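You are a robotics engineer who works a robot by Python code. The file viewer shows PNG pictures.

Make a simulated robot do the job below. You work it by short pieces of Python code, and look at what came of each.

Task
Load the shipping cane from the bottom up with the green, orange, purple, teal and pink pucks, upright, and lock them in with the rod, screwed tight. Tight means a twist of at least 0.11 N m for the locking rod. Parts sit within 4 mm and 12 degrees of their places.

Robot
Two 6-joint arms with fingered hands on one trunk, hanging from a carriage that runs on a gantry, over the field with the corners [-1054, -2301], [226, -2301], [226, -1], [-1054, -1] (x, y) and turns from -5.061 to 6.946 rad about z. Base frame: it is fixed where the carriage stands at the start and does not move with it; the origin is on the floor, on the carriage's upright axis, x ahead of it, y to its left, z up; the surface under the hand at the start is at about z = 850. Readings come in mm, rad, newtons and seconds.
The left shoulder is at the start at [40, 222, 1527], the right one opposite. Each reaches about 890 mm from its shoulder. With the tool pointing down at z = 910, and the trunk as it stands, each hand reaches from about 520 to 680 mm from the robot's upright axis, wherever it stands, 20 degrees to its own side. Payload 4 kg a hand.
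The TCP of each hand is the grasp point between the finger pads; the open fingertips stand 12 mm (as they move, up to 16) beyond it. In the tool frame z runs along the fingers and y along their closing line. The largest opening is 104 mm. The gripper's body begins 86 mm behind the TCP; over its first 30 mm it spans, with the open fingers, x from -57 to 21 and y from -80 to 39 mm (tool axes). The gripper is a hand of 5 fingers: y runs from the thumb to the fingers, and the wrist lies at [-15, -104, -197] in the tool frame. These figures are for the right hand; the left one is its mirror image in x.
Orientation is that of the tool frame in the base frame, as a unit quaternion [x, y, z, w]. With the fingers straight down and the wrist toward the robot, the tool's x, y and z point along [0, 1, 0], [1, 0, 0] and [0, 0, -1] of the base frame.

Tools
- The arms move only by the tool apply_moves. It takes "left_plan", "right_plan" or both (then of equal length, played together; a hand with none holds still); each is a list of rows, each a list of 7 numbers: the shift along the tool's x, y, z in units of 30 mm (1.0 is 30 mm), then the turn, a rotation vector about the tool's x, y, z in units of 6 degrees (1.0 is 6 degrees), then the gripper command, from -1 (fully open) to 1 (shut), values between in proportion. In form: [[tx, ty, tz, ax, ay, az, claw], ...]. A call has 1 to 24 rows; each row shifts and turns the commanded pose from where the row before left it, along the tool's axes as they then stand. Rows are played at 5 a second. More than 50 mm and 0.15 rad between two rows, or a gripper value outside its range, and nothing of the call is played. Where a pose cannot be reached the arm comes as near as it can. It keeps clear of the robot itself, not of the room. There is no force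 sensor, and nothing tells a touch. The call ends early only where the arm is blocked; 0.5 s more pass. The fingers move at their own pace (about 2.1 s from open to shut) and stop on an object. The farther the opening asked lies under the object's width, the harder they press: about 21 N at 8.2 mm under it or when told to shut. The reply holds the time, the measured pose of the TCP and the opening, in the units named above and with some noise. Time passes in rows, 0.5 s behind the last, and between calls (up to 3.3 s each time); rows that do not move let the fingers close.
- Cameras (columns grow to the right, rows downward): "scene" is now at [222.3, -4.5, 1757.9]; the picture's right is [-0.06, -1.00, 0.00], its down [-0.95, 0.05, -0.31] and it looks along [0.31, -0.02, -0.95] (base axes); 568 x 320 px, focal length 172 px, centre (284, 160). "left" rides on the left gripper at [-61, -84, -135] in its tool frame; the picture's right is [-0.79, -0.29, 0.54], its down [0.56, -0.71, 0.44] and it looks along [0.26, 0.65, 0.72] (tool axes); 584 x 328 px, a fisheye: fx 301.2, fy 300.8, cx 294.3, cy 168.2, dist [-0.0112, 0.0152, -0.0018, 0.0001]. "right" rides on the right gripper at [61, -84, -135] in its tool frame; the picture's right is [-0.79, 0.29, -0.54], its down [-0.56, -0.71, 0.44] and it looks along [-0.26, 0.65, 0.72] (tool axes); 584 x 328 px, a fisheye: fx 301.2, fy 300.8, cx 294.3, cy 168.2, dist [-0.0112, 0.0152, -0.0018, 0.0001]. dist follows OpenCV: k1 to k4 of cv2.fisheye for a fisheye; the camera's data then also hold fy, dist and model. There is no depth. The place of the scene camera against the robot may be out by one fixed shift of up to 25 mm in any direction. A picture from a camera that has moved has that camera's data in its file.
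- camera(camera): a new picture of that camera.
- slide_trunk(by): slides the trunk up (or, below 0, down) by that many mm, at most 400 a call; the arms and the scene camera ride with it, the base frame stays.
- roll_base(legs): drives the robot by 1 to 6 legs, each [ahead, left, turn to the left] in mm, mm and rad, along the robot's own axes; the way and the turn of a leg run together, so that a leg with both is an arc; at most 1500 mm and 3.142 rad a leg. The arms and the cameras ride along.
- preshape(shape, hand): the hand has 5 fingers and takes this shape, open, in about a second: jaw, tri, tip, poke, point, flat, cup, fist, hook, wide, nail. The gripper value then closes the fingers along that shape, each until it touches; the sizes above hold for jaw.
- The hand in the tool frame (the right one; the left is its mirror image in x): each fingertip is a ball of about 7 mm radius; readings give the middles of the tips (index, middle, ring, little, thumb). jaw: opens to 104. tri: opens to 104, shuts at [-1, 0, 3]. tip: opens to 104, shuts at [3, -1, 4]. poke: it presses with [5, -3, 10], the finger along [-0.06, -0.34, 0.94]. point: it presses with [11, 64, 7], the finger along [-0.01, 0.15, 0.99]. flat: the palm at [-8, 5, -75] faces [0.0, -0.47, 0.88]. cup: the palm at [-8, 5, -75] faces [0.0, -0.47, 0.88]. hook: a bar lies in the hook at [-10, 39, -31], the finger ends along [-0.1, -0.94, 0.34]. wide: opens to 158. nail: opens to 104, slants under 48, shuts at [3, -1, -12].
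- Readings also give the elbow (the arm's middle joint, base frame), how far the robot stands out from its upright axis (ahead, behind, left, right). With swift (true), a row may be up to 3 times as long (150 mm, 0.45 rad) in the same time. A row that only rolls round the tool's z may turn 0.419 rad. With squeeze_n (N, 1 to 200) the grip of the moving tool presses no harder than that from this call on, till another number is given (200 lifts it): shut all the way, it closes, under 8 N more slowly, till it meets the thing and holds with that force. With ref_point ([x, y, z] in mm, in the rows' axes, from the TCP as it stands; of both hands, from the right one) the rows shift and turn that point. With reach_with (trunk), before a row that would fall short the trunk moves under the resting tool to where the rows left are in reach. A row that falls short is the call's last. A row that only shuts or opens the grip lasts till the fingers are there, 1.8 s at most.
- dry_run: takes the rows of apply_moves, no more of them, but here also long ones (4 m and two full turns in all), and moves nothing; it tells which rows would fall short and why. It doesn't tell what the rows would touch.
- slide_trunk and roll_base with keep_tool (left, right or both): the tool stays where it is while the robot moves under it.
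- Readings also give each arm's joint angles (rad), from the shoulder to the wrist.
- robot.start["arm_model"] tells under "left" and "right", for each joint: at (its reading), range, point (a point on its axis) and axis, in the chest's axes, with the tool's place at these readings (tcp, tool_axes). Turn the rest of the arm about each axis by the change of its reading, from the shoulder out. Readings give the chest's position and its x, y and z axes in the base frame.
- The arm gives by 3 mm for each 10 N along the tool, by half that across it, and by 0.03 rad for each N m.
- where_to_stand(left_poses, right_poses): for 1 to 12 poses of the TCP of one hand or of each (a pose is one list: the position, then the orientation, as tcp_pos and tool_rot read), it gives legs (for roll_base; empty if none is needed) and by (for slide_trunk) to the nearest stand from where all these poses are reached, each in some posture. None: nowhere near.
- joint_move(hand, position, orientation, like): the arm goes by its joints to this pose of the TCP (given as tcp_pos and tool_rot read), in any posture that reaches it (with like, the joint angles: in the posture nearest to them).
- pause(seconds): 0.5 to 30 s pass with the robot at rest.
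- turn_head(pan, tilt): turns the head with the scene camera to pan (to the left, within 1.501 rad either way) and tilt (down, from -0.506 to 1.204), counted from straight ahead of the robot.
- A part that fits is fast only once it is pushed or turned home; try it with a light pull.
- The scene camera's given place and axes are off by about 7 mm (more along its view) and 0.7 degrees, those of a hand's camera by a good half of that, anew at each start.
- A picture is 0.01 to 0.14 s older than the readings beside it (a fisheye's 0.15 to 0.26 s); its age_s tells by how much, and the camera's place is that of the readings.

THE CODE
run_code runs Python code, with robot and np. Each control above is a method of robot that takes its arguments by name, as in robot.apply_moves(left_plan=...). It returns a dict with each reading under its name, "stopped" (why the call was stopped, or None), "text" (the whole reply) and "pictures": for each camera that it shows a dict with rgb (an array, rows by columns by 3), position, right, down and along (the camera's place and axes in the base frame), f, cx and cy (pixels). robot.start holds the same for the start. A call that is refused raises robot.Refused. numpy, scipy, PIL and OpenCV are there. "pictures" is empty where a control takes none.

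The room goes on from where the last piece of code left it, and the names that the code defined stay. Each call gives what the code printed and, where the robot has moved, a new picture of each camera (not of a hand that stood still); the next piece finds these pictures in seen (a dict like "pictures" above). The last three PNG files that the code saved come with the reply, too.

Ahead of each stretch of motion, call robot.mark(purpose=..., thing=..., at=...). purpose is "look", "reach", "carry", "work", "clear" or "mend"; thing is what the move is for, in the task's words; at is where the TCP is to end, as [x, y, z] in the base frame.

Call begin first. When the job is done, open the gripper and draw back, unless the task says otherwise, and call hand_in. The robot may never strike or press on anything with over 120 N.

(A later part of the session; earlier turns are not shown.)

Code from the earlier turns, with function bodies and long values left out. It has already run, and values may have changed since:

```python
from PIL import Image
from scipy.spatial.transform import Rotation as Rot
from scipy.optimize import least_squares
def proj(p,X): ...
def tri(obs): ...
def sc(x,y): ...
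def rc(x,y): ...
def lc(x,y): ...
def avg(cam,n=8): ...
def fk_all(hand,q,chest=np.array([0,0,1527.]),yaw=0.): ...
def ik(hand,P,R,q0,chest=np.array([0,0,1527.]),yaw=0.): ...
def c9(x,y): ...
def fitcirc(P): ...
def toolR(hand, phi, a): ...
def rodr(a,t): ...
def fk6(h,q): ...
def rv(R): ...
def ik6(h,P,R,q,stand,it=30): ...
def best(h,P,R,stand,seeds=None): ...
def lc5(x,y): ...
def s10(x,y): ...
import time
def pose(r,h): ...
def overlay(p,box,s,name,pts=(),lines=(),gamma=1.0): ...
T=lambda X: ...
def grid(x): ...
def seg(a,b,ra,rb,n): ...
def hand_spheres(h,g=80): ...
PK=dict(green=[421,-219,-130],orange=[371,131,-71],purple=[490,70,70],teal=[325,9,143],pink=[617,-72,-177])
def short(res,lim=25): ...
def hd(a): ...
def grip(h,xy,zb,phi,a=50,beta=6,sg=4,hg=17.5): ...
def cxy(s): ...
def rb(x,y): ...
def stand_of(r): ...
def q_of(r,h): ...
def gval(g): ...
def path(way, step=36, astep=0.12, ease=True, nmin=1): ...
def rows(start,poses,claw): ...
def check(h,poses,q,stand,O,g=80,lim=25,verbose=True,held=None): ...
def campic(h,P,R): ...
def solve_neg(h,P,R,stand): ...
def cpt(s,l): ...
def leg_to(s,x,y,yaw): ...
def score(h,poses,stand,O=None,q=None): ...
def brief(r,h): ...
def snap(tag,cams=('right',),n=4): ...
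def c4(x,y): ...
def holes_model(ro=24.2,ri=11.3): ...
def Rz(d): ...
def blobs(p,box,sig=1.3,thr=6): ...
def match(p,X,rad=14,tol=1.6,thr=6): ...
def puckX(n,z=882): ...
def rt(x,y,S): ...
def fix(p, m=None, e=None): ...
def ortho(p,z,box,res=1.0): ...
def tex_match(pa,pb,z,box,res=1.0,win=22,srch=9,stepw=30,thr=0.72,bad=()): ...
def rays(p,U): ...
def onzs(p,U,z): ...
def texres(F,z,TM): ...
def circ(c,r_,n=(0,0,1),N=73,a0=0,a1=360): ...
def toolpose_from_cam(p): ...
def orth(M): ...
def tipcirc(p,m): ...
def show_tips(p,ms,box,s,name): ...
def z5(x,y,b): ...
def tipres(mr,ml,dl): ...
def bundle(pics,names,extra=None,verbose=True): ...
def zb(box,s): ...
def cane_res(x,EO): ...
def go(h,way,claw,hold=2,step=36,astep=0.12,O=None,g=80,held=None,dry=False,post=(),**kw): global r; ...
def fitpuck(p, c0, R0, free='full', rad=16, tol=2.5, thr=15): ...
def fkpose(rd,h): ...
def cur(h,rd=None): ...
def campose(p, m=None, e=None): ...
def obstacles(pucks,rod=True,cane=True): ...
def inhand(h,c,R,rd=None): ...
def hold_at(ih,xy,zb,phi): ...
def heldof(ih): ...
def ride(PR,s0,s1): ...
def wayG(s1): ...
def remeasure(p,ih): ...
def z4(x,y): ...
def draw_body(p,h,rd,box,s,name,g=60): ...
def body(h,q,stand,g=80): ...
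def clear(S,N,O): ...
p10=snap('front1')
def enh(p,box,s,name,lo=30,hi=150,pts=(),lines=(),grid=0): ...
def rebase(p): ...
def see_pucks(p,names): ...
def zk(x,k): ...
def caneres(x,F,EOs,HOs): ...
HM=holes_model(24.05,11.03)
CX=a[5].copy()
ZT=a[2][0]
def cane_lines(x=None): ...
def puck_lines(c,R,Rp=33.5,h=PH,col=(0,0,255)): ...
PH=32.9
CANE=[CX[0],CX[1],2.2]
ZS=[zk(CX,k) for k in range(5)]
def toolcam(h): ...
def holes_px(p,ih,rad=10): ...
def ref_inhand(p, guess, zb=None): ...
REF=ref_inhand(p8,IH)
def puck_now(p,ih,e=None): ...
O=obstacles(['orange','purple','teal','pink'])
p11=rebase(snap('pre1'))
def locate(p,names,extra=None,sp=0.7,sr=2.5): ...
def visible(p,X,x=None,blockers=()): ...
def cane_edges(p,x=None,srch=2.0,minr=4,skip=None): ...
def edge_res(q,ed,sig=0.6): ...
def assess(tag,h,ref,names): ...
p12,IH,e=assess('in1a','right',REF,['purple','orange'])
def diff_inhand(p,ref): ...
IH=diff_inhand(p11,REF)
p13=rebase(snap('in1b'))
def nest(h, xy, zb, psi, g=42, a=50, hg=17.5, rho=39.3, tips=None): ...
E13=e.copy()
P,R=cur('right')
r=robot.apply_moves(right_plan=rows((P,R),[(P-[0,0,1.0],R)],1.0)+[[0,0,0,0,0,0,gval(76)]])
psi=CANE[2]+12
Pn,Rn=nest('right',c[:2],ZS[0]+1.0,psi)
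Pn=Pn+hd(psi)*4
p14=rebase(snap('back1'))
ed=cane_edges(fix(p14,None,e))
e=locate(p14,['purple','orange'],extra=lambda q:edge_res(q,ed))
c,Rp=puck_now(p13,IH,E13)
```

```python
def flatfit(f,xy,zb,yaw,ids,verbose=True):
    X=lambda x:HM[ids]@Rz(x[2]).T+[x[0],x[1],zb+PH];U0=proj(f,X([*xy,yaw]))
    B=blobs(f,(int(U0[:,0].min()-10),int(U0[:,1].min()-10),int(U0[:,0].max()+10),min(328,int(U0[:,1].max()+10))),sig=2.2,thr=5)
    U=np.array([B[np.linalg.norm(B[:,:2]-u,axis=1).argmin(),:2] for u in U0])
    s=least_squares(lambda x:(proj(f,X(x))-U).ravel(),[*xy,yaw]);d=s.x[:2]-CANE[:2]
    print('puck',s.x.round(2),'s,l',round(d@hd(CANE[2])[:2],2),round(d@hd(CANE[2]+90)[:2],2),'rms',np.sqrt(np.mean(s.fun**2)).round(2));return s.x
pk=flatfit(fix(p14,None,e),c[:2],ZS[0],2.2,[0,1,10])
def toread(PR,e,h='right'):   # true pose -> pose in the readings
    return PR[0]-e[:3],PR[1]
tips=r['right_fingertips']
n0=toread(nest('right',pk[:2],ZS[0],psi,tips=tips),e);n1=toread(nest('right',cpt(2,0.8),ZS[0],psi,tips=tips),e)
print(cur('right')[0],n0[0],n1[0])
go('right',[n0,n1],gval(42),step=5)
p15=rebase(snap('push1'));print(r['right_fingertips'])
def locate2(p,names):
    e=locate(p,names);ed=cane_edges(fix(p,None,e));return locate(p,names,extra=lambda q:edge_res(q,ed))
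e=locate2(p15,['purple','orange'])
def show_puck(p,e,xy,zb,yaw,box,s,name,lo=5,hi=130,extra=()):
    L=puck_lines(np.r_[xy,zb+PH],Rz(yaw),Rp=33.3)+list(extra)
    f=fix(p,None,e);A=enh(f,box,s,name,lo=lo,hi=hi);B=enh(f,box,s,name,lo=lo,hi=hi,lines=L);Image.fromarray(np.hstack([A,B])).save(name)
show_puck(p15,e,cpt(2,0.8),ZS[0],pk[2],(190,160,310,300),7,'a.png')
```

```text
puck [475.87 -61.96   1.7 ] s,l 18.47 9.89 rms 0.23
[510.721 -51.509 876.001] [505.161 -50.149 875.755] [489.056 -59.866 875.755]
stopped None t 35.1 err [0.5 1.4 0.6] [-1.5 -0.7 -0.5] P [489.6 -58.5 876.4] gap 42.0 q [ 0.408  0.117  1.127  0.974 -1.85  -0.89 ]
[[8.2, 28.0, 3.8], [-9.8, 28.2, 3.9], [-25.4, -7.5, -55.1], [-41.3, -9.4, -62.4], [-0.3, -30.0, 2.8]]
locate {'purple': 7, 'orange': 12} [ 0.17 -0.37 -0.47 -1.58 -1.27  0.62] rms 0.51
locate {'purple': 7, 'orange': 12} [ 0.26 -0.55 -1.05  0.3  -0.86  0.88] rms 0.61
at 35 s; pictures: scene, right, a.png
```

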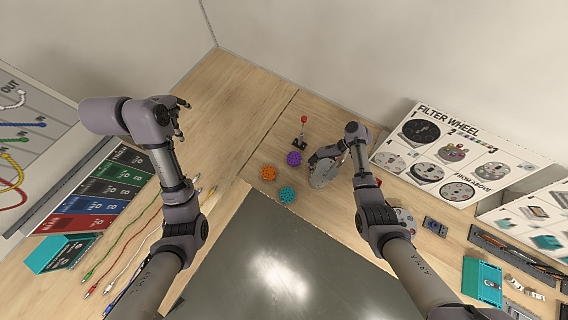

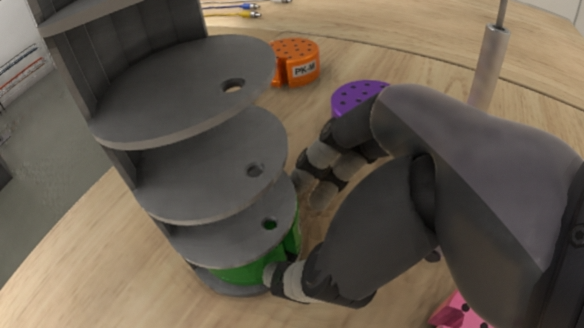

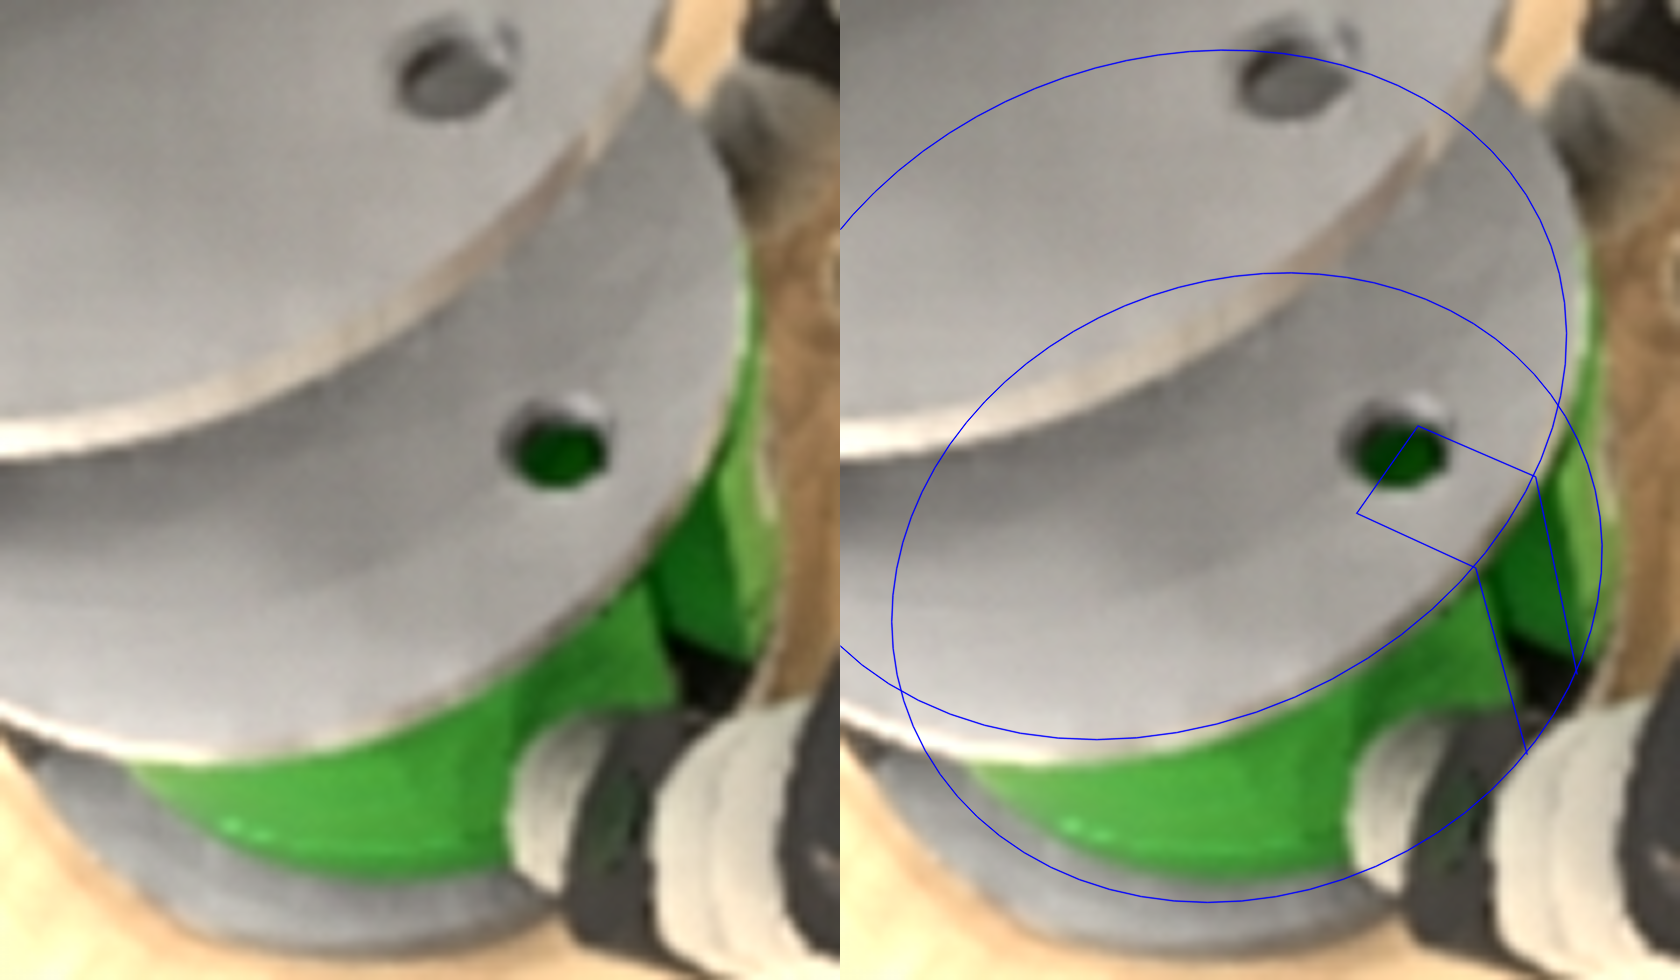

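```python
def curve_dist(f,X,U):
    C=proj(f,X);out=[]
    for u in U:
        i=min(max(np.linalg.norm(C-u,axis=1).argmin(),1),len(C)-2);t=C[i+1]-C[i-1];t/=np.linalg.norm(t);d=u-C[i];out.append(d[0]*t[1]-d[1]*t[0])
    return np.array(out)
def side_res(f,x,z0,bot,nm,np_,rb,hw):
    # bot: lower rim; nm / np_: notch edges on its -y / +y side
    T=lambda X:np.array(X)@Rz(x[2]).T+[x[0],x[1],z0];zz=np.linspace(-10,45,56)
    res=[curve_dist(f,T(circ([0,0,0.7],rb,N=721)),bot)]
    for U,sg in ((nm,-1),(np_,1)):
        if len(U): res.append(curve_dist(f,T(np.c_[0*zz+33.0,0*zz+sg*hw,zz]),U))
    return np.concatenate(res)
Z=zb((130,130),5);e14=locate2(p14,['purple','orange'])
s=least_squares(lambda y:side_res(fix(p14,None,e14),pk,ZS[0],Z([(350,660),(400,715),(480,746),(560,753),(650,738)]),Z([(728,520),(750,600)]),Z([(775,460),(805,590)]),y[0],y[1]),[32.8,4.4]);print(s.x,s.fun.round(1))
RB,HW=s.x
def sidefit(f,z0,bot,nm,np_,x0=None):
    s=least_squares(lambda x:side_res(f,x,z0,bot,nm,np_,RB,HW),x0 or [*CANE[:2],CANE[2]]);d=s.x[:2]-CANE[:2]
    sl=np.array([d@hd(CANE[2])[:2],d@hd(CANE[2]+90)[:2]])
    print('puck s,l',sl.round(2),'yaw rel',round(s.x[2]-CANE[2],2),'notch off the hole, sideways',round(sl[1]+27.6*np.radians(s.x[2]-CANE[2]),2),'res',s.fun.round(1));return s.x
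Z=zb((190,160),7)
x=sidefit(fix(p15,None,e),ZS[0],Z([(140,780),(200,828),(280,866),(380,882),(480,873),(776,570),(772,620)]),Z([(645,570),(675,690)]),Z([(715,485),(752,650)]))
P,R=p15['tool'];tips=np.array(r['right_fingertips'])
for i in (0,1,4): t=P+e[:3]+R@tips[i];print(i,np.linalg.norm(t[:2]-x[:2]).round(2),t.round(1))
```

```text
locate {'purple': 14, 'orange': 16} [ 0.66 -0.36 -0.21 -0.94 -0.97  0.87] rms 0.57
locate {'purple': 14, 'orange': 16} [ 0.75 -0.37 -0.83  1.28 -0.96  1.74] rms 0.64
[33.559  4.625] [ 0.4 -0.2  0.5  0.2 -0.9 -1.  -0.7 -1.  -1. ]
puck s,l [2.54 3.48] yaw rel -3.1 notch off the hole, sideways 1.98 res [ 0.1  0.3  0.  -0.1 -0.3  0.7 -0.3  0.   0.3  0.  -0.6]
0 38.35 [474.8 -33.5 877.8]
1 47.92 [488.  -30.  866.2]
4 40.45 [495.9 -88.  873.2]
at 35 s; pictures: none, as the robot has not moved
```

```python
def shift_with(h,x,tgt_xy,dyaw,dz=0):
    P,R=cur(h);c=np.r_[x[:2],0]-np.r_[e[:2],0];C=Rz(dyaw)
    return C@(P-c)+c+np.r_[np.array(tgt_xy)-x[:2],dz],C@R
tg=shift_with('right',x,cpt(-0.3,0.3),2.5)
go('right',[tg],gval(42),step=2.5)
p16=rebase(snap('push1b'));print(r['right_fingertips']);e=locate2(p16,['purple','orange'])
show_puck(p16,e,cpt(0,0),ZS[0],CANE[2],(190,160,310,300),7,'a.png')
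```

```text
stopped None t 36.2 err [-0.2  0.5  0.3] [2.4 0.5 3.1] P [486.2 -60.  876.7] gap 42.5 q [ 0.417  0.106  1.115  0.955 -1.88  -0.923]
[[8.2, 28.0, 3.8], [-9.8, 28.2, 3.9], [-25.4, -7.5, -55.1], [-41.3, -9.4, -62.4], [0.2, -28.9, 3.8]]
locate {'purple': 4, 'orange': 12} [ 0.09 -0.54 -0.26 -1.54 -0.65  0.96] rms 0.42
locate {'purple': 4, 'orange': 12} [ 0.18 -0.84 -0.8   0.05  0.23  0.77] rms 0.58
at 36 s; pictures: scene, right, a.png
```

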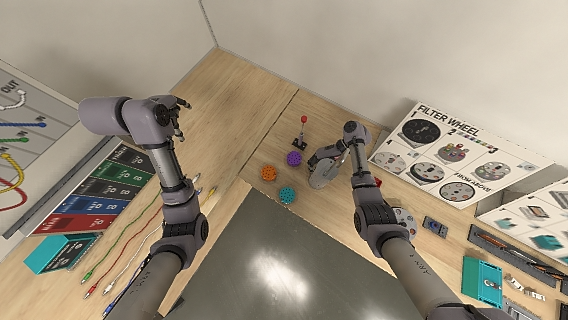

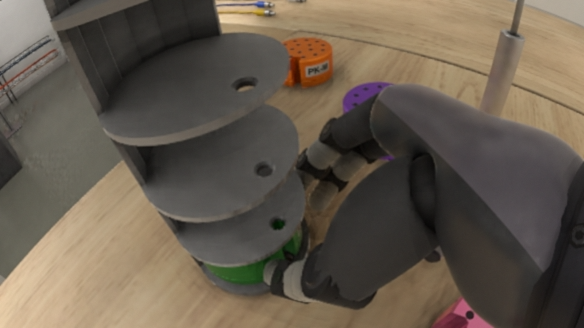

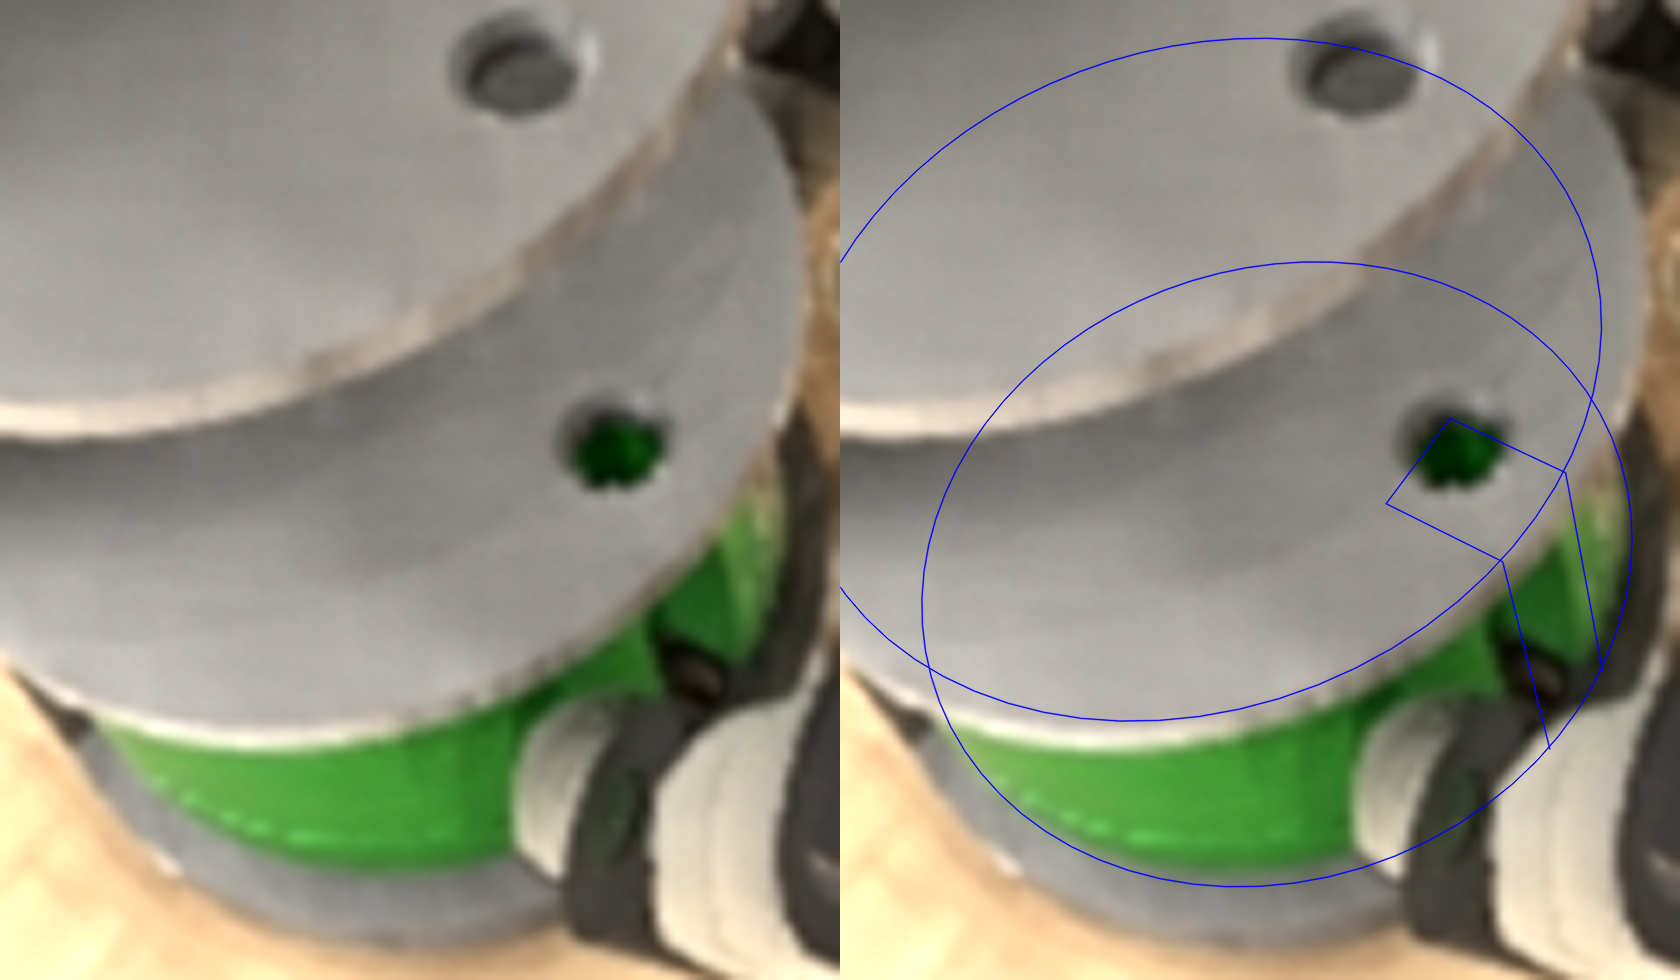

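```python
Z=zb((190,160),7)
x=sidefit(fix(p16,None,e),ZS[0],Z([(105,730),(160,790),(240,842),(320,867),(400,872),(490,862),(783,520),(775,590)]),Z([(648,625),(664,690)]),Z([(718,550),(738,655)]))
hole=lambda k,rr=2.9:(circ([*cpt(27.8,0),zk(CX,k)],rr),(255,255,0))
show_puck(p16,e,x[:2],ZS[0],x[2],(262,215,310,272),16,'a.png',lo=0,hi=90,extra=[hole(0),hole(1)])
```

```text
puck s,l [-1.64  0.65] yaw rel -2.64 notch off the hole, sideways -0.62 res [-0.4  0.2  0.1  0.1  0.2 -0.3 -0.1 -0.1 -0.2  0.1  0.1  0.2]
at 36 s; pictures: a.png
```

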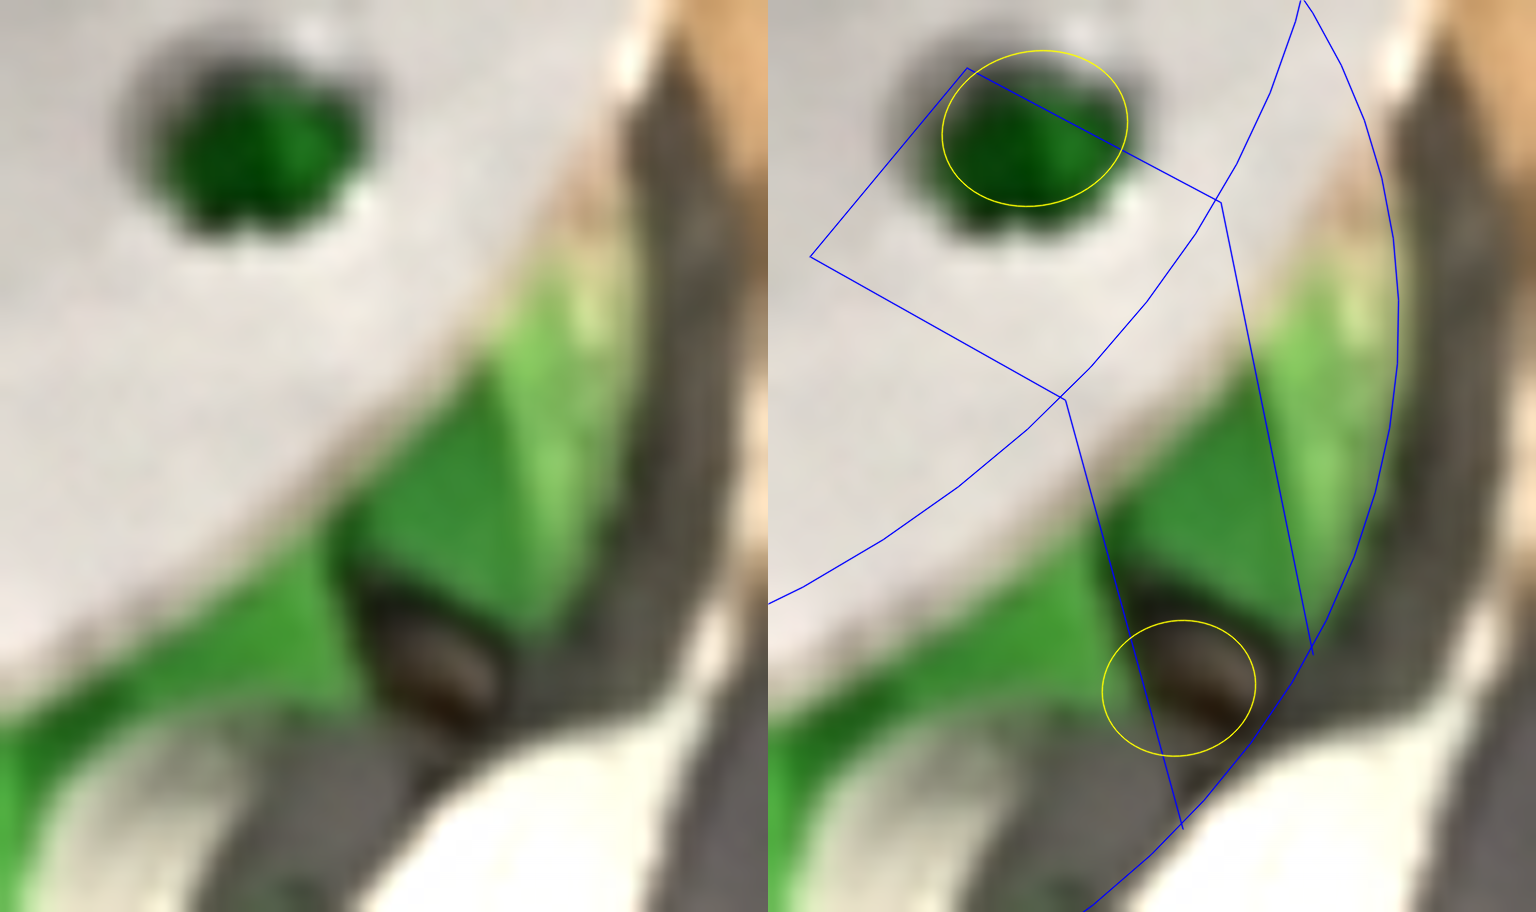

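```python
def sl(X): d=np.atleast_2d(X)[:,:2]-CANE[:2];return np.c_[d@hd(CANE[2])[:2],d@hd(CANE[2]+90)[:2]].round(2)
f=fix(p16,None,e);Z=zb((262,215),16)
print('far wall foot',sl(onzs(f,Z([(365,555),(450,597),(530,635)]),ZS[0]+0.2)),'hole rim',sl(onzs(f,Z([(515,680),(440,600),(480,735)]),ZS[0])))
robot.mark(purpose='clear',thing='green puck',at=[530,-50,905])
P,R=cur('right')
go('right',[(P+hd(psi)*14+[0,0,2],R),(P+hd(psi)*36+[0,0,26],R)],lambda n:np.linspace(gval(42),gval(60),n),step=14,O=obstacles(['orange','purple','teal','pink']),g=50)
p17=rebase(snap('after1'));e=locate2(p17,['purple','orange'])
u=proj(fix(p17,None,e),[*cpt(28,0),865])[0].astype(int)
box=(u[0]-60,u[1]-40,u[0]+25,min(328,u[1]+40));print(box)
show_puck(p17,e,x[:2],ZS[0],x[2],box,10,'a.png',lo=0,hi=110,extra=[hole(0),hole(1)])
```

```text
far wall foot [[23.29  3.94]
 [27.13  3.96]
 [30.66  4.02]] hole rim [[31.1   2.18]
 [26.79  3.74]
 [31.17 -0.45]]
5 rows; joint margin 0.11 err 0.0 q [ 0.54  0.12  1.    0.96 -1.9  -0.93] {'table': (11.0, 'middle', 0), 'pink': (13.0, 'little', 1), 'cane': (-0.4, 'index', 0)}
stopped None t 37.7 err [ 0.9 -0.3 -0.3] [ 0.4 -1.5  0.2] P [522.  -51.5 902.4] gap 58.4 q [ 0.538  0.126  1.002  0.962 -1.901 -0.932]
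locate {'purple': 6, 'orange': 16} [-0.18 -0.34 -0.3  -2.01 -1.87  1.25] rms 0.63
locate {'purple': 6, 'orange': 16} [ 0.05 -0.55 -1.03  0.07 -0.96  1.79] rms 0.63
(np.int64(179), np.int64(212), np.int64(264), np.int64(292))
at 38 s; pictures: scene, right, a.png
```

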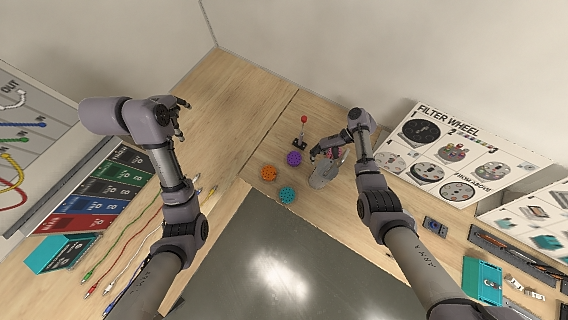

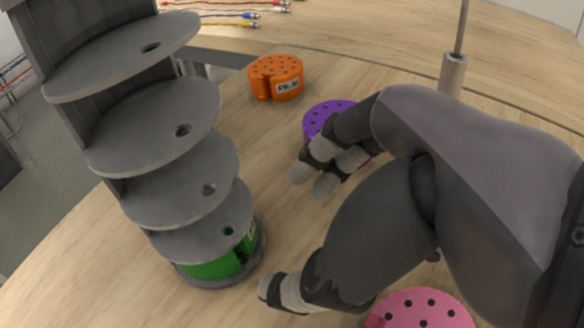

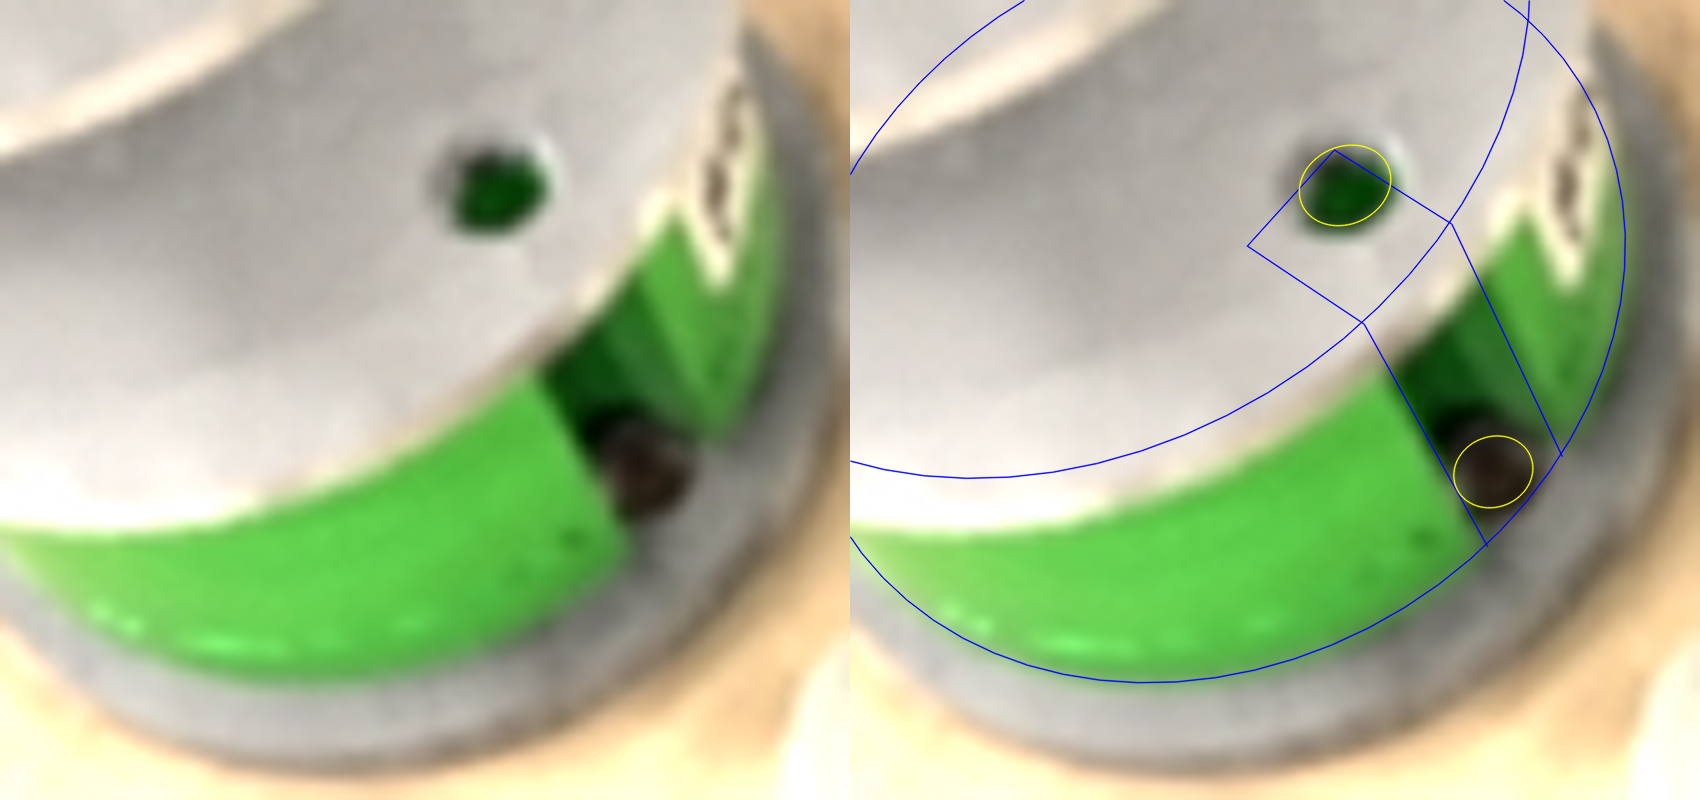

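```python
GREEN=x.copy()
O=obstacles(['purple','teal','pink'])
Po,Ro=grip('right',PK['orange'],850,PK['orange'][2],beta=0,sg=3,hg=17)
s0=stand_of(r)
def gp(xy,zb,phi): return grip('right',xy,zb,phi,beta=0,sg=3,hg=17)
res=[];t0=time.time()
for xx in (-60,-20,20,60):
  for y in (-5,-50,-100):
    for yaw in (0.62,0.75,0.9,1.05):
        s1=[xx,y,1407.6,yaw]
        w=[gp(PK['orange'],910,-71),(Po,Ro)];ps=[w[0]]+path(w,step=15);res.append((s1,score('right',ps,s1,O)))
for t in sorted(res,key=lambda t:-min(t[1][0],0.6-t[1][1]))[:8]: print(t[0],[float(v) for v in t[1]],ride(gp(PK['orange'],910,-71),t[0],s0)[0].round())
for xy,phi in (([350,-160],-71),([350,-160],-90),([380,-190],-80),([420,-190],-80),([400,-190],-90),([330,-100],-85)):
    print(xy,phi,solve_neg('right',*gp(xy,905,phi),s0))
```

```text
[-60, -100, 1407.6, 1.05] [0.32, 0.04, 109.0] [ 535. -135.  929.]
[-60, -100, 1407.6, 0.9] [0.3, 0.04, 117.0] [526. -63. 929.]
[-60, -50, 1407.6, 0.9] [0.28, 0.04, 117.0] [ 512. -111.  929.]
[-60, -5, 1407.6, 0.62] [0.27, 0.04, 126.0] [481. -30. 929.]
[-60, -5, 1407.6, 0.75] [0.27, 0.04, 122.0] [494. -87. 929.]
[-60, -50, 1407.6, 0.75] [0.27, 0.04, 123.0] [500. -42. 929.]
[-20, -100, 1407.6, 1.05] [0.27, 0.04, 112.0] [ 498. -118.  929.]
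[-60, -50, 1407.6, 1.05] [0.26, 0.04, 109.0] [ 514. -180.  929.]
[350, -160] -71 (array([-0.853,  0.04 ,  2.32 ,  0.541, -0.658,  0.282]), np.float64(0.04361608224550331))
[350, -160] -90 (array([-0.907, -0.287,  2.303,  0.268, -0.53 ,  0.383]), np.float64(0.06019061140864981))
[380, -190] -80 (array([-0.882,  0.118,  2.282,  0.374, -0.511,  0.575]), np.float64(0.081465449515039))
[420, -190] -80 (array([-0.797,  0.235,  2.232,  0.349, -0.521,  0.717]), np.float64(0.13117420407861094))
[400, -190] -90 (array([-0.85 ,  0.004,  2.247,  0.143, -0.49 ,  0.773]), np.float64(0.11668621217435585))
[330, -100] -85 (array([-0.842, -0.521,  2.297,  0.336, -0.67 ,  0.05 ]), np.float64(-0.11965916939982096))
at 38 s; pictures: none, as the robot has not moved
```

```python
PK['teal']=[324.5,8,143]
O=obstacles(['purple','teal','pink','orange'])
s1=[-60,-50,1407.6,0.76]
mid=gp([392,-200],912,-80)
w=[gp(cpt(80,10),915,-10),gp([535,-120],920,-42),gp([490,-185],915,-66),mid]
ps=path([cur('right')]+w);q=check('right',ps,q_of(r,'right'),s0,O,g=70,lim=40,verbose=2)
for t in np.linspace(0,1,6):
    s=np.array(s0)*(1-t)+np.array(s1)*t;S,N=body('right',q,s,84);print(short(clear(S,N,O),45),end=' ');S,N=body('left',q_of(r,'left'),s,100);print(S[:,1].max().round())
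m2=ride(mid,s0,s1);print(m2[0])
q=check('right',path([m2,gp([352,95],905,-71),(Po+[0,0,40],Ro),(Po,Ro)]),q,s1,O,g=86,lim=40,verbose=2)
```

```text
0 [526. -52. 908.] [ 0.51  0.15  1.06  1.   -1.88 -0.87] 0.13 0.07
1 [533. -53. 919.] [ 0.46  0.19  1.18  1.08 -1.83 -0.74] 0.18 0.13
2 [539. -55. 927.] [ 0.4   0.23  1.29  1.14 -1.76 -0.62] 0.25 0.12
3 [542. -59. 933.] [ 0.33  0.27  1.4   1.18 -1.68 -0.5 ] 0.33 0.11
4 [542. -63. 935.] [ 0.25  0.31  1.5   1.2  -1.58 -0.4 ] 0.43 0.1
5 [542. -74. 937.] [ 0.16  0.36  1.6   1.23 -1.47 -0.3 ] 0.54 0.11
6 [541. -88. 938.] [ 0.07  0.41  1.7   1.24 -1.35 -0.2 ] 0.66 0.12
7 [ 540. -104.  939.] [-0.03  0.47  1.79  1.24 -1.21 -0.1 ] 0.58 0.13
8 [ 539. -121.  939.] [-0.13  0.53  1.86  1.23 -1.07  0.01] 0.5 0.14
9 [ 534. -139.  939.] [-0.25  0.58  1.94  1.18 -0.93  0.13] 0.42 0.15
10 [ 522. -162.  937.] [-0.39  0.63  2.02  1.09 -0.76  0.28] 0.34 0.16
11 [ 505. -181.  935.] [-0.53  0.64  2.09  0.93 -0.62  0.46] 0.27 0.18
12 [ 485. -192.  934.] [-0.64  0.58  2.15  0.72 -0.55  0.62] 0.21 0.21
13 [ 455. -200.  933.] [-0.74  0.48  2.2   0.53 -0.51  0.72] 0.16 0.19
14 [ 415. -204.  932.] [-0.84  0.31  2.26  0.39 -0.49  0.73] 0.1 0.17
15 [ 393. -205.  931.] [-0.89  0.2   2.28  0.34 -0.49  0.68] 0.08 0.11
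16 rows; joint margin 0.08 err 0.0 q [-0.89  0.2   2.28  0.34 -0.49  0.68] {'pink': (22.9, 'little', 0), 'cane': (31.8, 'index', 0)}
{} 455.0
{} 484.0
{'cane': (33.1, 'index')} 512.0
{'cane': (39.3, 'index')} 540.0
{} 568.0
{'teal': (35.2, 'middle')} 595.0
[287.059 -48.014 931.298]
0 [294. -32. 931.] [-0.83  0.17  2.28  0.35 -0.55  0.65] 0.08 0.06
1 [308.  -1. 931.] [-0.72  0.09  2.26  0.34 -0.65  0.6 ] 0.11 0.11
2 [323.  30. 929.] [-0.61  0.03  2.22  0.32 -0.73  0.56] 0.15 0.11
3 [338.  59. 927.] [-0.51 -0.03  2.16  0.3  -0.79  0.54] 0.2 0.1
4 [352.  88. 925.] [-0.41 -0.07  2.1   0.27 -0.83  0.52] 0.26 0.1
5 [370. 120. 915.] [-0.3  -0.11  1.99  0.25 -0.83  0.5 ] 0.3 0.11
6 [372. 124. 890.] [-0.29 -0.1   1.9   0.27 -0.76  0.48] 0.3 0.09
7 [372. 124. 869.] [-0.28 -0.09  1.83  0.29 -0.7   0.46] 0.31 0.07
8 rows; joint margin 0.08 err 0.0 q [-0.28 -0.09  1.83  0.29 -0.7   0.46] {'table': (3.2, 'middle', 7), 'purple': (27.0, 'little', 7), 'teal': (29.6, 'thumb', 7), 'orange': (4.1, 'ring', 7), 'cane': (39.7, 'palm', 2)}
at 38 s; pictures: none, as the robot has not moved
```

```python
robot.mark(purpose='reach',thing='orange puck',at=[float(v) for v in Po])
go('right',w,lambda n:np.linspace(gval(62),gval(86),n),hold=0)
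r=robot.roll_base(legs=[leg_to(stand_of(r),s1[0],s1[1],s1[3])]);brief(r,'right');print(r['text'].split('\n')[-1])
go('right',[gp([352,95],908,-71),(Po+[0,0,38],Ro)],gval(86),O=O,g=86)
p18=rebase(snap('hovO'));e=locate(p18,['purple','pink'])
for fr in ('flat','flatz'): c,R=fitpuck(fix(p18),np.array([*PK['orange'][:2],ZT]),Rz(PK['orange'][2]),fr)
c,R=fitpuck(fix(p18,None,e),np.array([*PK['orange'][:2],ZT]),Rz(PK['orange'][2]),'flat')
```

```text
stopped None t 41.4 err [ 2.2 -0.7 -1. ] [-4.1 -2.  -1.4] P [ 395.  -205.6  930.3] gap 85.1 q [-0.888  0.209  2.281  0.335 -0.485  0.693]
None t 43.0 right [289.1, -49.3, 930.1] [0.552, 0.761, 0.199, -0.276] gap 85.1 q [-0.89, 0.215, 0.0, 2.281, 0.339, -0.485, 0.693] stand [ -59.2    -48.5   1407.4      0.758]
head pan, tilt: [-0.056, 1.251]
7 rows; joint margin 0.09 err 0.0 q [-0.29 -0.11  1.96  0.25 -0.81  0.49] {'orange': (16.7, 'middle', 6)}
stopped None t 45.5 err [2.5 2.5 2.2] [-2.9  1.5 -4. ] P [374.5 126.3 909.5] gap 85.1 q [-0.284 -0.11   1.962  0.241 -0.824  0.504]
locate {'pink': 7} [-0.09  0.46 -0.38  1.46  1.49  1.63] rms 0.36
flat 9 rms 0.14 c [372.31 127.11 882.82] yaw -70.94 tilt [0. 0.]
flatz 10 rms 0.17 c [372.61 127.43 882.04] yaw -70.96 tilt [0. 0.]
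flat 9 rms 0.16 c [371.73 127.77 882.82] yaw -70.85 tilt [0. 0.]
at 46 s; pictures: scene, right, left
```

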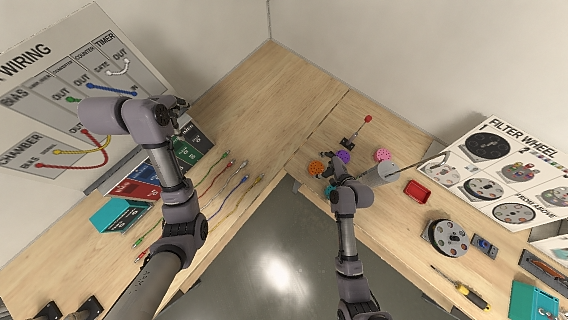

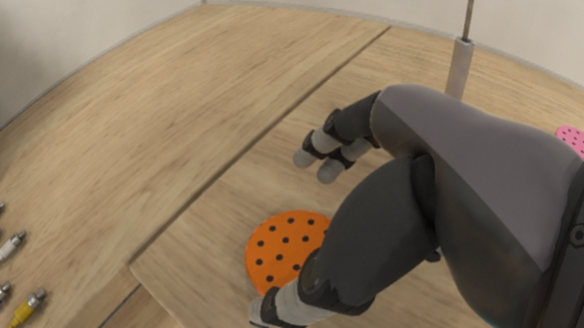

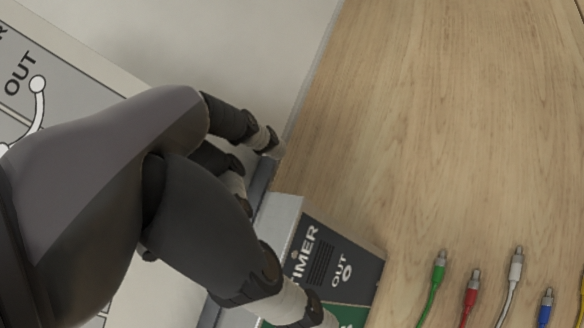

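```python
Po,Ro=grip('right',[372.3,127.1],850,-70.9,beta=0,sg=3,hg=17.3)
go('right',[(Po+[0,0,20],Ro),(Po,Ro)],gval(82),step=16)
p19=rebase(snap('atO'))
c,R=fitpuck(fix(p19),np.array([372.3,127.1,ZT]),Rz(-70.9),'flatz')
Pc,Rc=p19['tool'];print('puck centre in tool',Rc.T@(c-[0,0,15.7]-Pc),'want [2.3,-1,4.9]')
```

```text
stopped None t 46.8 err [-0.3 -1.2 -0.8] [ 0.7 -3.3  5.2] P [373.6 121.3 868.8] gap 82.8 q [-0.286 -0.079  1.838  0.305 -0.696  0.456]
flatz 13 rms 0.08 c [371.92 127.57 883.03] yaw -70.87 tilt [0. 0.]
puck centre in tool [4.051 0.84  5.437] want [2.3,-1,4.9]
at 47 s; pictures: scene, right
```

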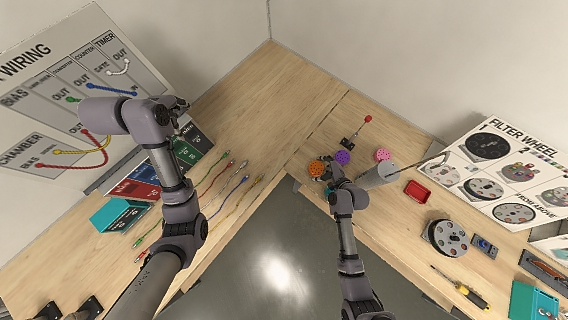

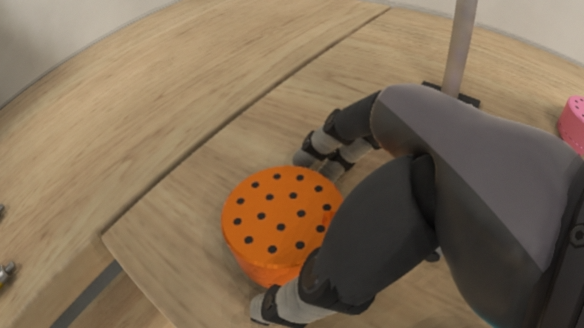

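```python
d=np.array([1.4,1.6,0.3])/30
r=robot.apply_moves(right_plan=[[*d,0,0,0,gval(74)],[0,0,0,0,0,0,1.0],[0,0,0,0,0,0,1.0]]);brief(r,'right');print(r['right_fingertips'])
p20=rebase(snap('gripO'))
P,R=p20['tool'];guess=(R.T@(np.array([371.9,127.5,850])-P),R.T@Rz(-70.9))
REF=ref_inhand(p20,guess);IH=REF[0];print(IH[0])
O=obstacles(['purple','teal','pink'])
s1=stand_of(r);s2=[49,-158,1407.5,0.62]
mid2=ride(hold_at(IH,[390,-200],912,-80),s2,s1)
w=[hold_at(IH,[371,126],885,-71),hold_at(IH,[350,90],908,-71),mid2]
q=check('right',path([cur('right')]+w),q_of(r,'right'),s1,O,g=60,held=heldof(IH),lim=40)
for t in np.linspace(0,1,6):
    s=np.array(s1)*(1-t)+np.array(s2)*t;S,N=body('right',q,s,60);print(short(clear(S,N,O),45),end=' ')
w2=[hold_at(IH,[488,-183],914,-66),hold_at(IH,[536,-115],918,-40),hold_at(IH,cpt(84,10),908,-8),hold_at(IH,cpt(70,34),ZS[1]+2.8,CANE[2])]
q=check('right',path([ride(mid2,s1,s2)]+w2),q,s2,O,g=60,held=heldof(IH),lim=40)
```

```text
None t 48.3 right [373.6, 122.9, 868.5] [0.543, 0.767, 0.197, -0.279] gap 56.9 q [-0.283, -0.082, 0.0, 1.833, 0.302, -0.696, 0.456] stand [ -59.4    -48.2   1407.4      0.758]
[[9.0, 38.0, 3.8], [-10.4, 37.1, 2.7], [-27.2, -6.0, -62.7], [-41.8, -8.6, -68.5], [0.2, -36.2, 3.1]]
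flat fit 15 [373.45 127.18 851.01 -70.5 ] rms 0.1
[-7.726  1.548 16.075]
8 rows; joint margin 0.08 err 0.0 q [-0.9   0.19  2.28  0.35 -0.48  0.66] {'table': (19.6, 'PUCK', 0), 'purple': (27.8, 'little', 0), 'teal': (27.4, 'PUCK', 3)}
{'teal': (34.1, 'middle')} {} {} {} {} {} 14 rows; joint margin 0.1 err 0.0 q [ 0.43  0.17  1.21  1.07 -1.76 -0.68] {'pink': (26.9, 'PUCK', 11), 'cane': (6.7, 'PUCK', 13)}
at 48 s; pictures: scene, right
```

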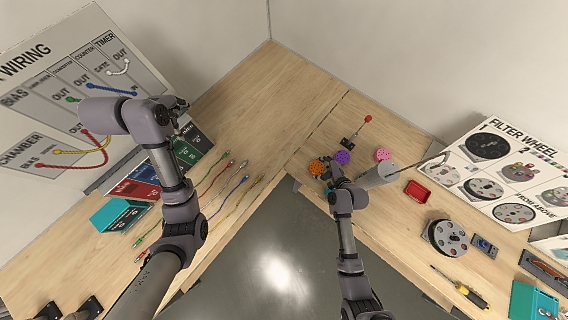

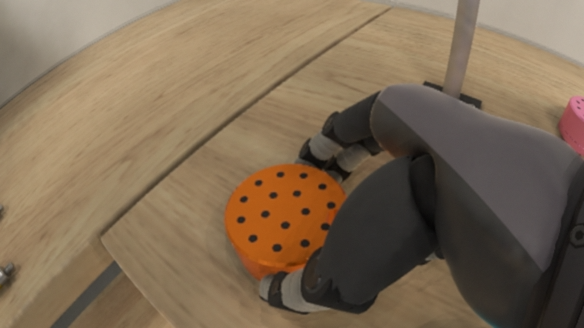

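```python
def full_inhand(p,ih,use=None,verbose=True):
    tc=toolcam(p['cam']);H=holes_px(p,ih);I=[i for i in H if use is None or i in use]
    def mk(x):
        Rn=ih[1]@Rot.from_rotvec(np.radians(x[3:])).as_matrix();mid=ih[0]+ih[1]@([0,0,16]+x[:3]);return mid-Rn@[0,0,16],Rn
    while True:
        U=np.array([H[i] for i in I]);s=least_squares(lambda x:(proj(tc,(HM[I]+[0,0,PH])@mk(x)[1].T+mk(x)[0])-U).ravel(),np.zeros(6));d=np.linalg.norm(s.fun.reshape(-1,2),axis=1)
        if d.max()>0.25 and len(I)>8: I.pop(int(d.argmax()))
        else: break
    if verbose: print('full',len(I),'change',s.x.round(2),'rms',np.sqrt(np.mean(s.fun**2)).round(3))
    return mk(s.x)
for p in (p19,p20): puck_now(p,full_inhand(p,IH))
robot.mark(purpose='carry',thing='orange puck',at=[481,-63,914])
go('right',w,1.0,hold=0)
r=robot.roll_base(legs=[leg_to(stand_of(r),s2[0],s2[1],s2[3])]);brief(r,'right');print(r['text'].split('\n')[-1])
p21=rebase(snap('ride2'));IH=full_inhand(p21,IH)
w2=[hold_at(IH,[488,-183],914,-66),hold_at(IH,[536,-115],918,-40),hold_at(IH,cpt(85,10),908,-8),hold_at(IH,cpt(72,34),ZS[1]+2.8,CANE[2])]
go('right',w2,1.0,O=O,g=60,held=heldof(IH))
p22=rebase(snap('pre2'));IH=full_inhand(p22,IH);e=locate2(p22,['purple','pink']);puck_now(p22,IH);puck_now(p22,IH,e);print(ZS[1])
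diff_inhand(p22,REF)
enh(fix(p22,None,e),(0,40,380,328),3,'a.png',lo=20,hi=180,lines=cane_lines());
```

```text
full 15 change [-2.16 -0.74 -1.33  0.14 -0.05 -0.4 ] rms 0.049
puck bottom [371.98 127.54 850.28] s,l -78.08 203.24 yaw -70.89 tilt [-0.22 -0.11]
full 15 change [-0.21  0.24 -0.26  0.26  0.42  0.05] rms 0.062
puck bottom [373.63 127.59 850.75] s,l -76.42 203.23 yaw -70.44 tilt [-0.1  -0.48]
stopped None t 50.4 err [-1.6  1.  -1.4] [ 6.5  1.7 -2.3] P [282.4 -46.6 927.8] gap 56.7 q [-0.895  0.18   2.279  0.356 -0.478  0.651]
None t 52.0 right [387.5, -200.9, 927.6] [0.605, 0.718, 0.222, -0.263] gap 56.7 q [-0.894, 0.178, 0.0, 2.279, 0.356, -0.48, 0.649] stand [  49.6   -156.5   1406.9      0.622]
head pan, tilt: [-0.056, 1.251]
full 15 change [-0.52  0.49 -0.19 -0.01  1.68 -0.69] rms 0.07
14 rows; joint margin 0.11 err 0.0 q [ 0.42  0.18  1.24  1.06 -1.76 -0.69] {'cane': (8.6, 'PUCK', 13)}
stopped None t 56.0 err [-1.9 -0.2 -1. ] [-2.7 -0.3  0.6] P [531.5 -37.8 913.7] gap 56.7 q [ 0.417  0.175  1.243  1.056 -1.763 -0.686]
full 14 change [ 0.06 -0.23 -0.23 -0.15  0.49 -0.38] rms 0.051
locate {'purple': 13, 'pink': 7} [-0.06 -1.63  0.22 -2.63  0.57  1.22] rms 0.56
locate {'purple': 13, 'pink': 7} [-0.1  -2.08 -0.3   0.31 -0.44  2.11] rms 0.69
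puck bottom [526.28 -36.14 896.06] s,l 69.83 33.76 yaw 1.86 tilt [0.49 0.34]
puck bottom [526.08 -38.26 895.77] s,l 69.55 31.64 yaw 1.98 tilt [0.47 0.32]
894.2881519972773
in-hand change (puck axes) 12 [-0.23 -0.02 -0.11 -0.49  1.68 -1.1 ] px 1.4 rms 0.73
at 56 s; pictures: scene, right, left, a.png
```

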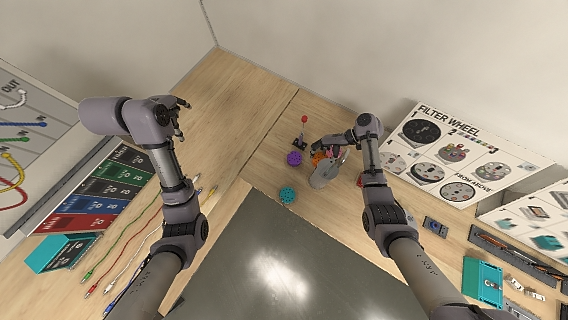

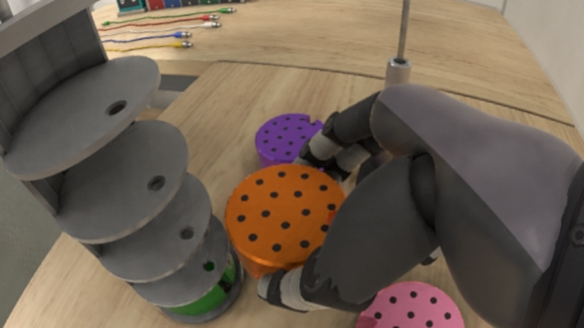

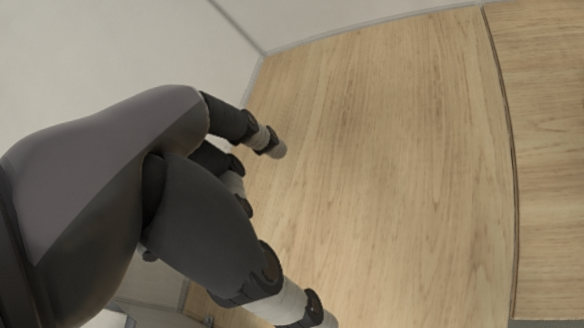

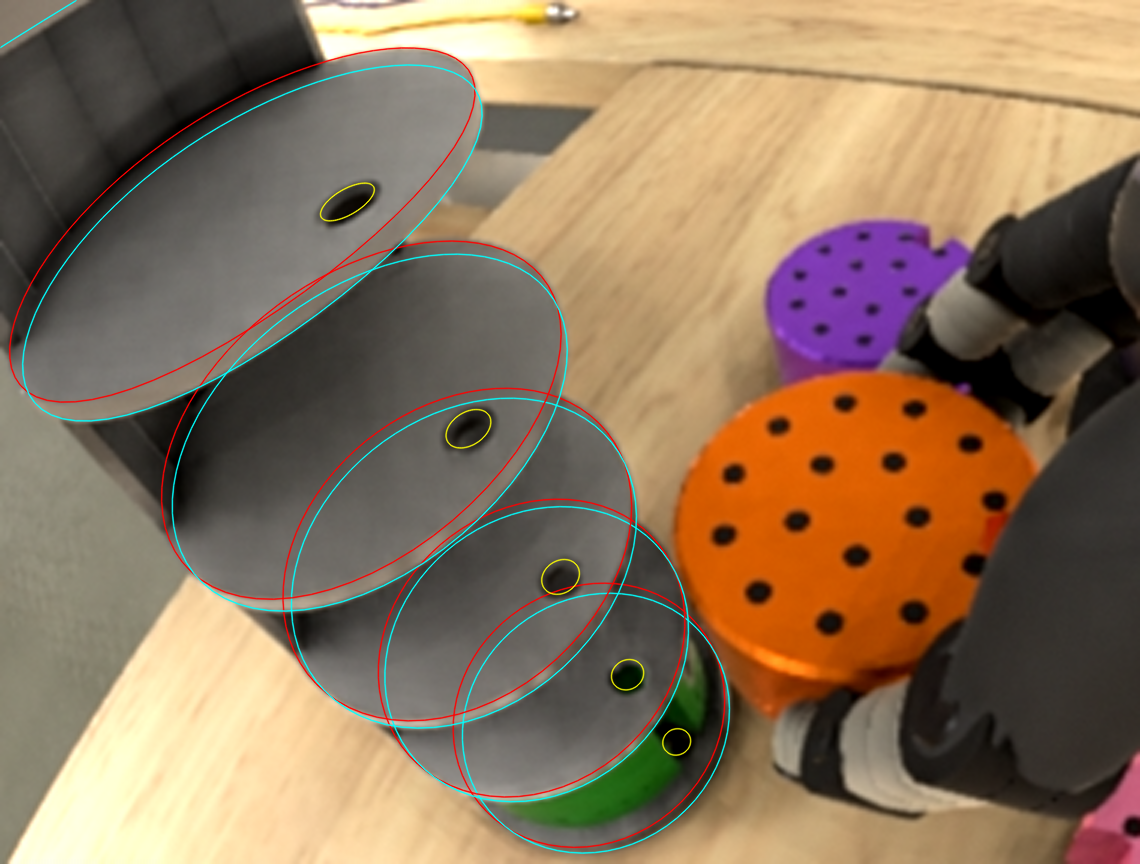

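```python
def true_hold(ih,s_,l_,z,e,yaw=None): 
    P,R=hold_at(ih,cpt(s_,l_),z,CANE[2] if yaw is None else yaw);return P-e[:3],R
go('right',[true_hold(IH,60,28,ZS[1]+2.0,e),true_hold(IH,19.5,7.5,ZS[1]+2.1,e)],1.0,step=7.5)
p23=rebase(snap('in2'));e=locate2(p23,['purple','pink']);c,Rp=puck_now(p23,IH,e)
```

```text
stopped None t 58.3 err [ 2.3  1.8 -0.1] [4.2 5.1 2.3] P [484.3 -62.  914.5] gap 56.7 q [ 0.23   0.192  1.511  1.103 -1.777 -0.607]
locate {} [0. 0. 0. 0. 0. 0.] rms 0.0
locate {} [ 0.11  0.06 -0.2  -1.15 -1.02 -0.15] rms 0.87
puck bottom [479.37 -60.43 896.55] s,l 22.02 11.28 yaw 2.32 tilt [ 0.21 -0.17]
at 58 s; pictures: scene, right
```

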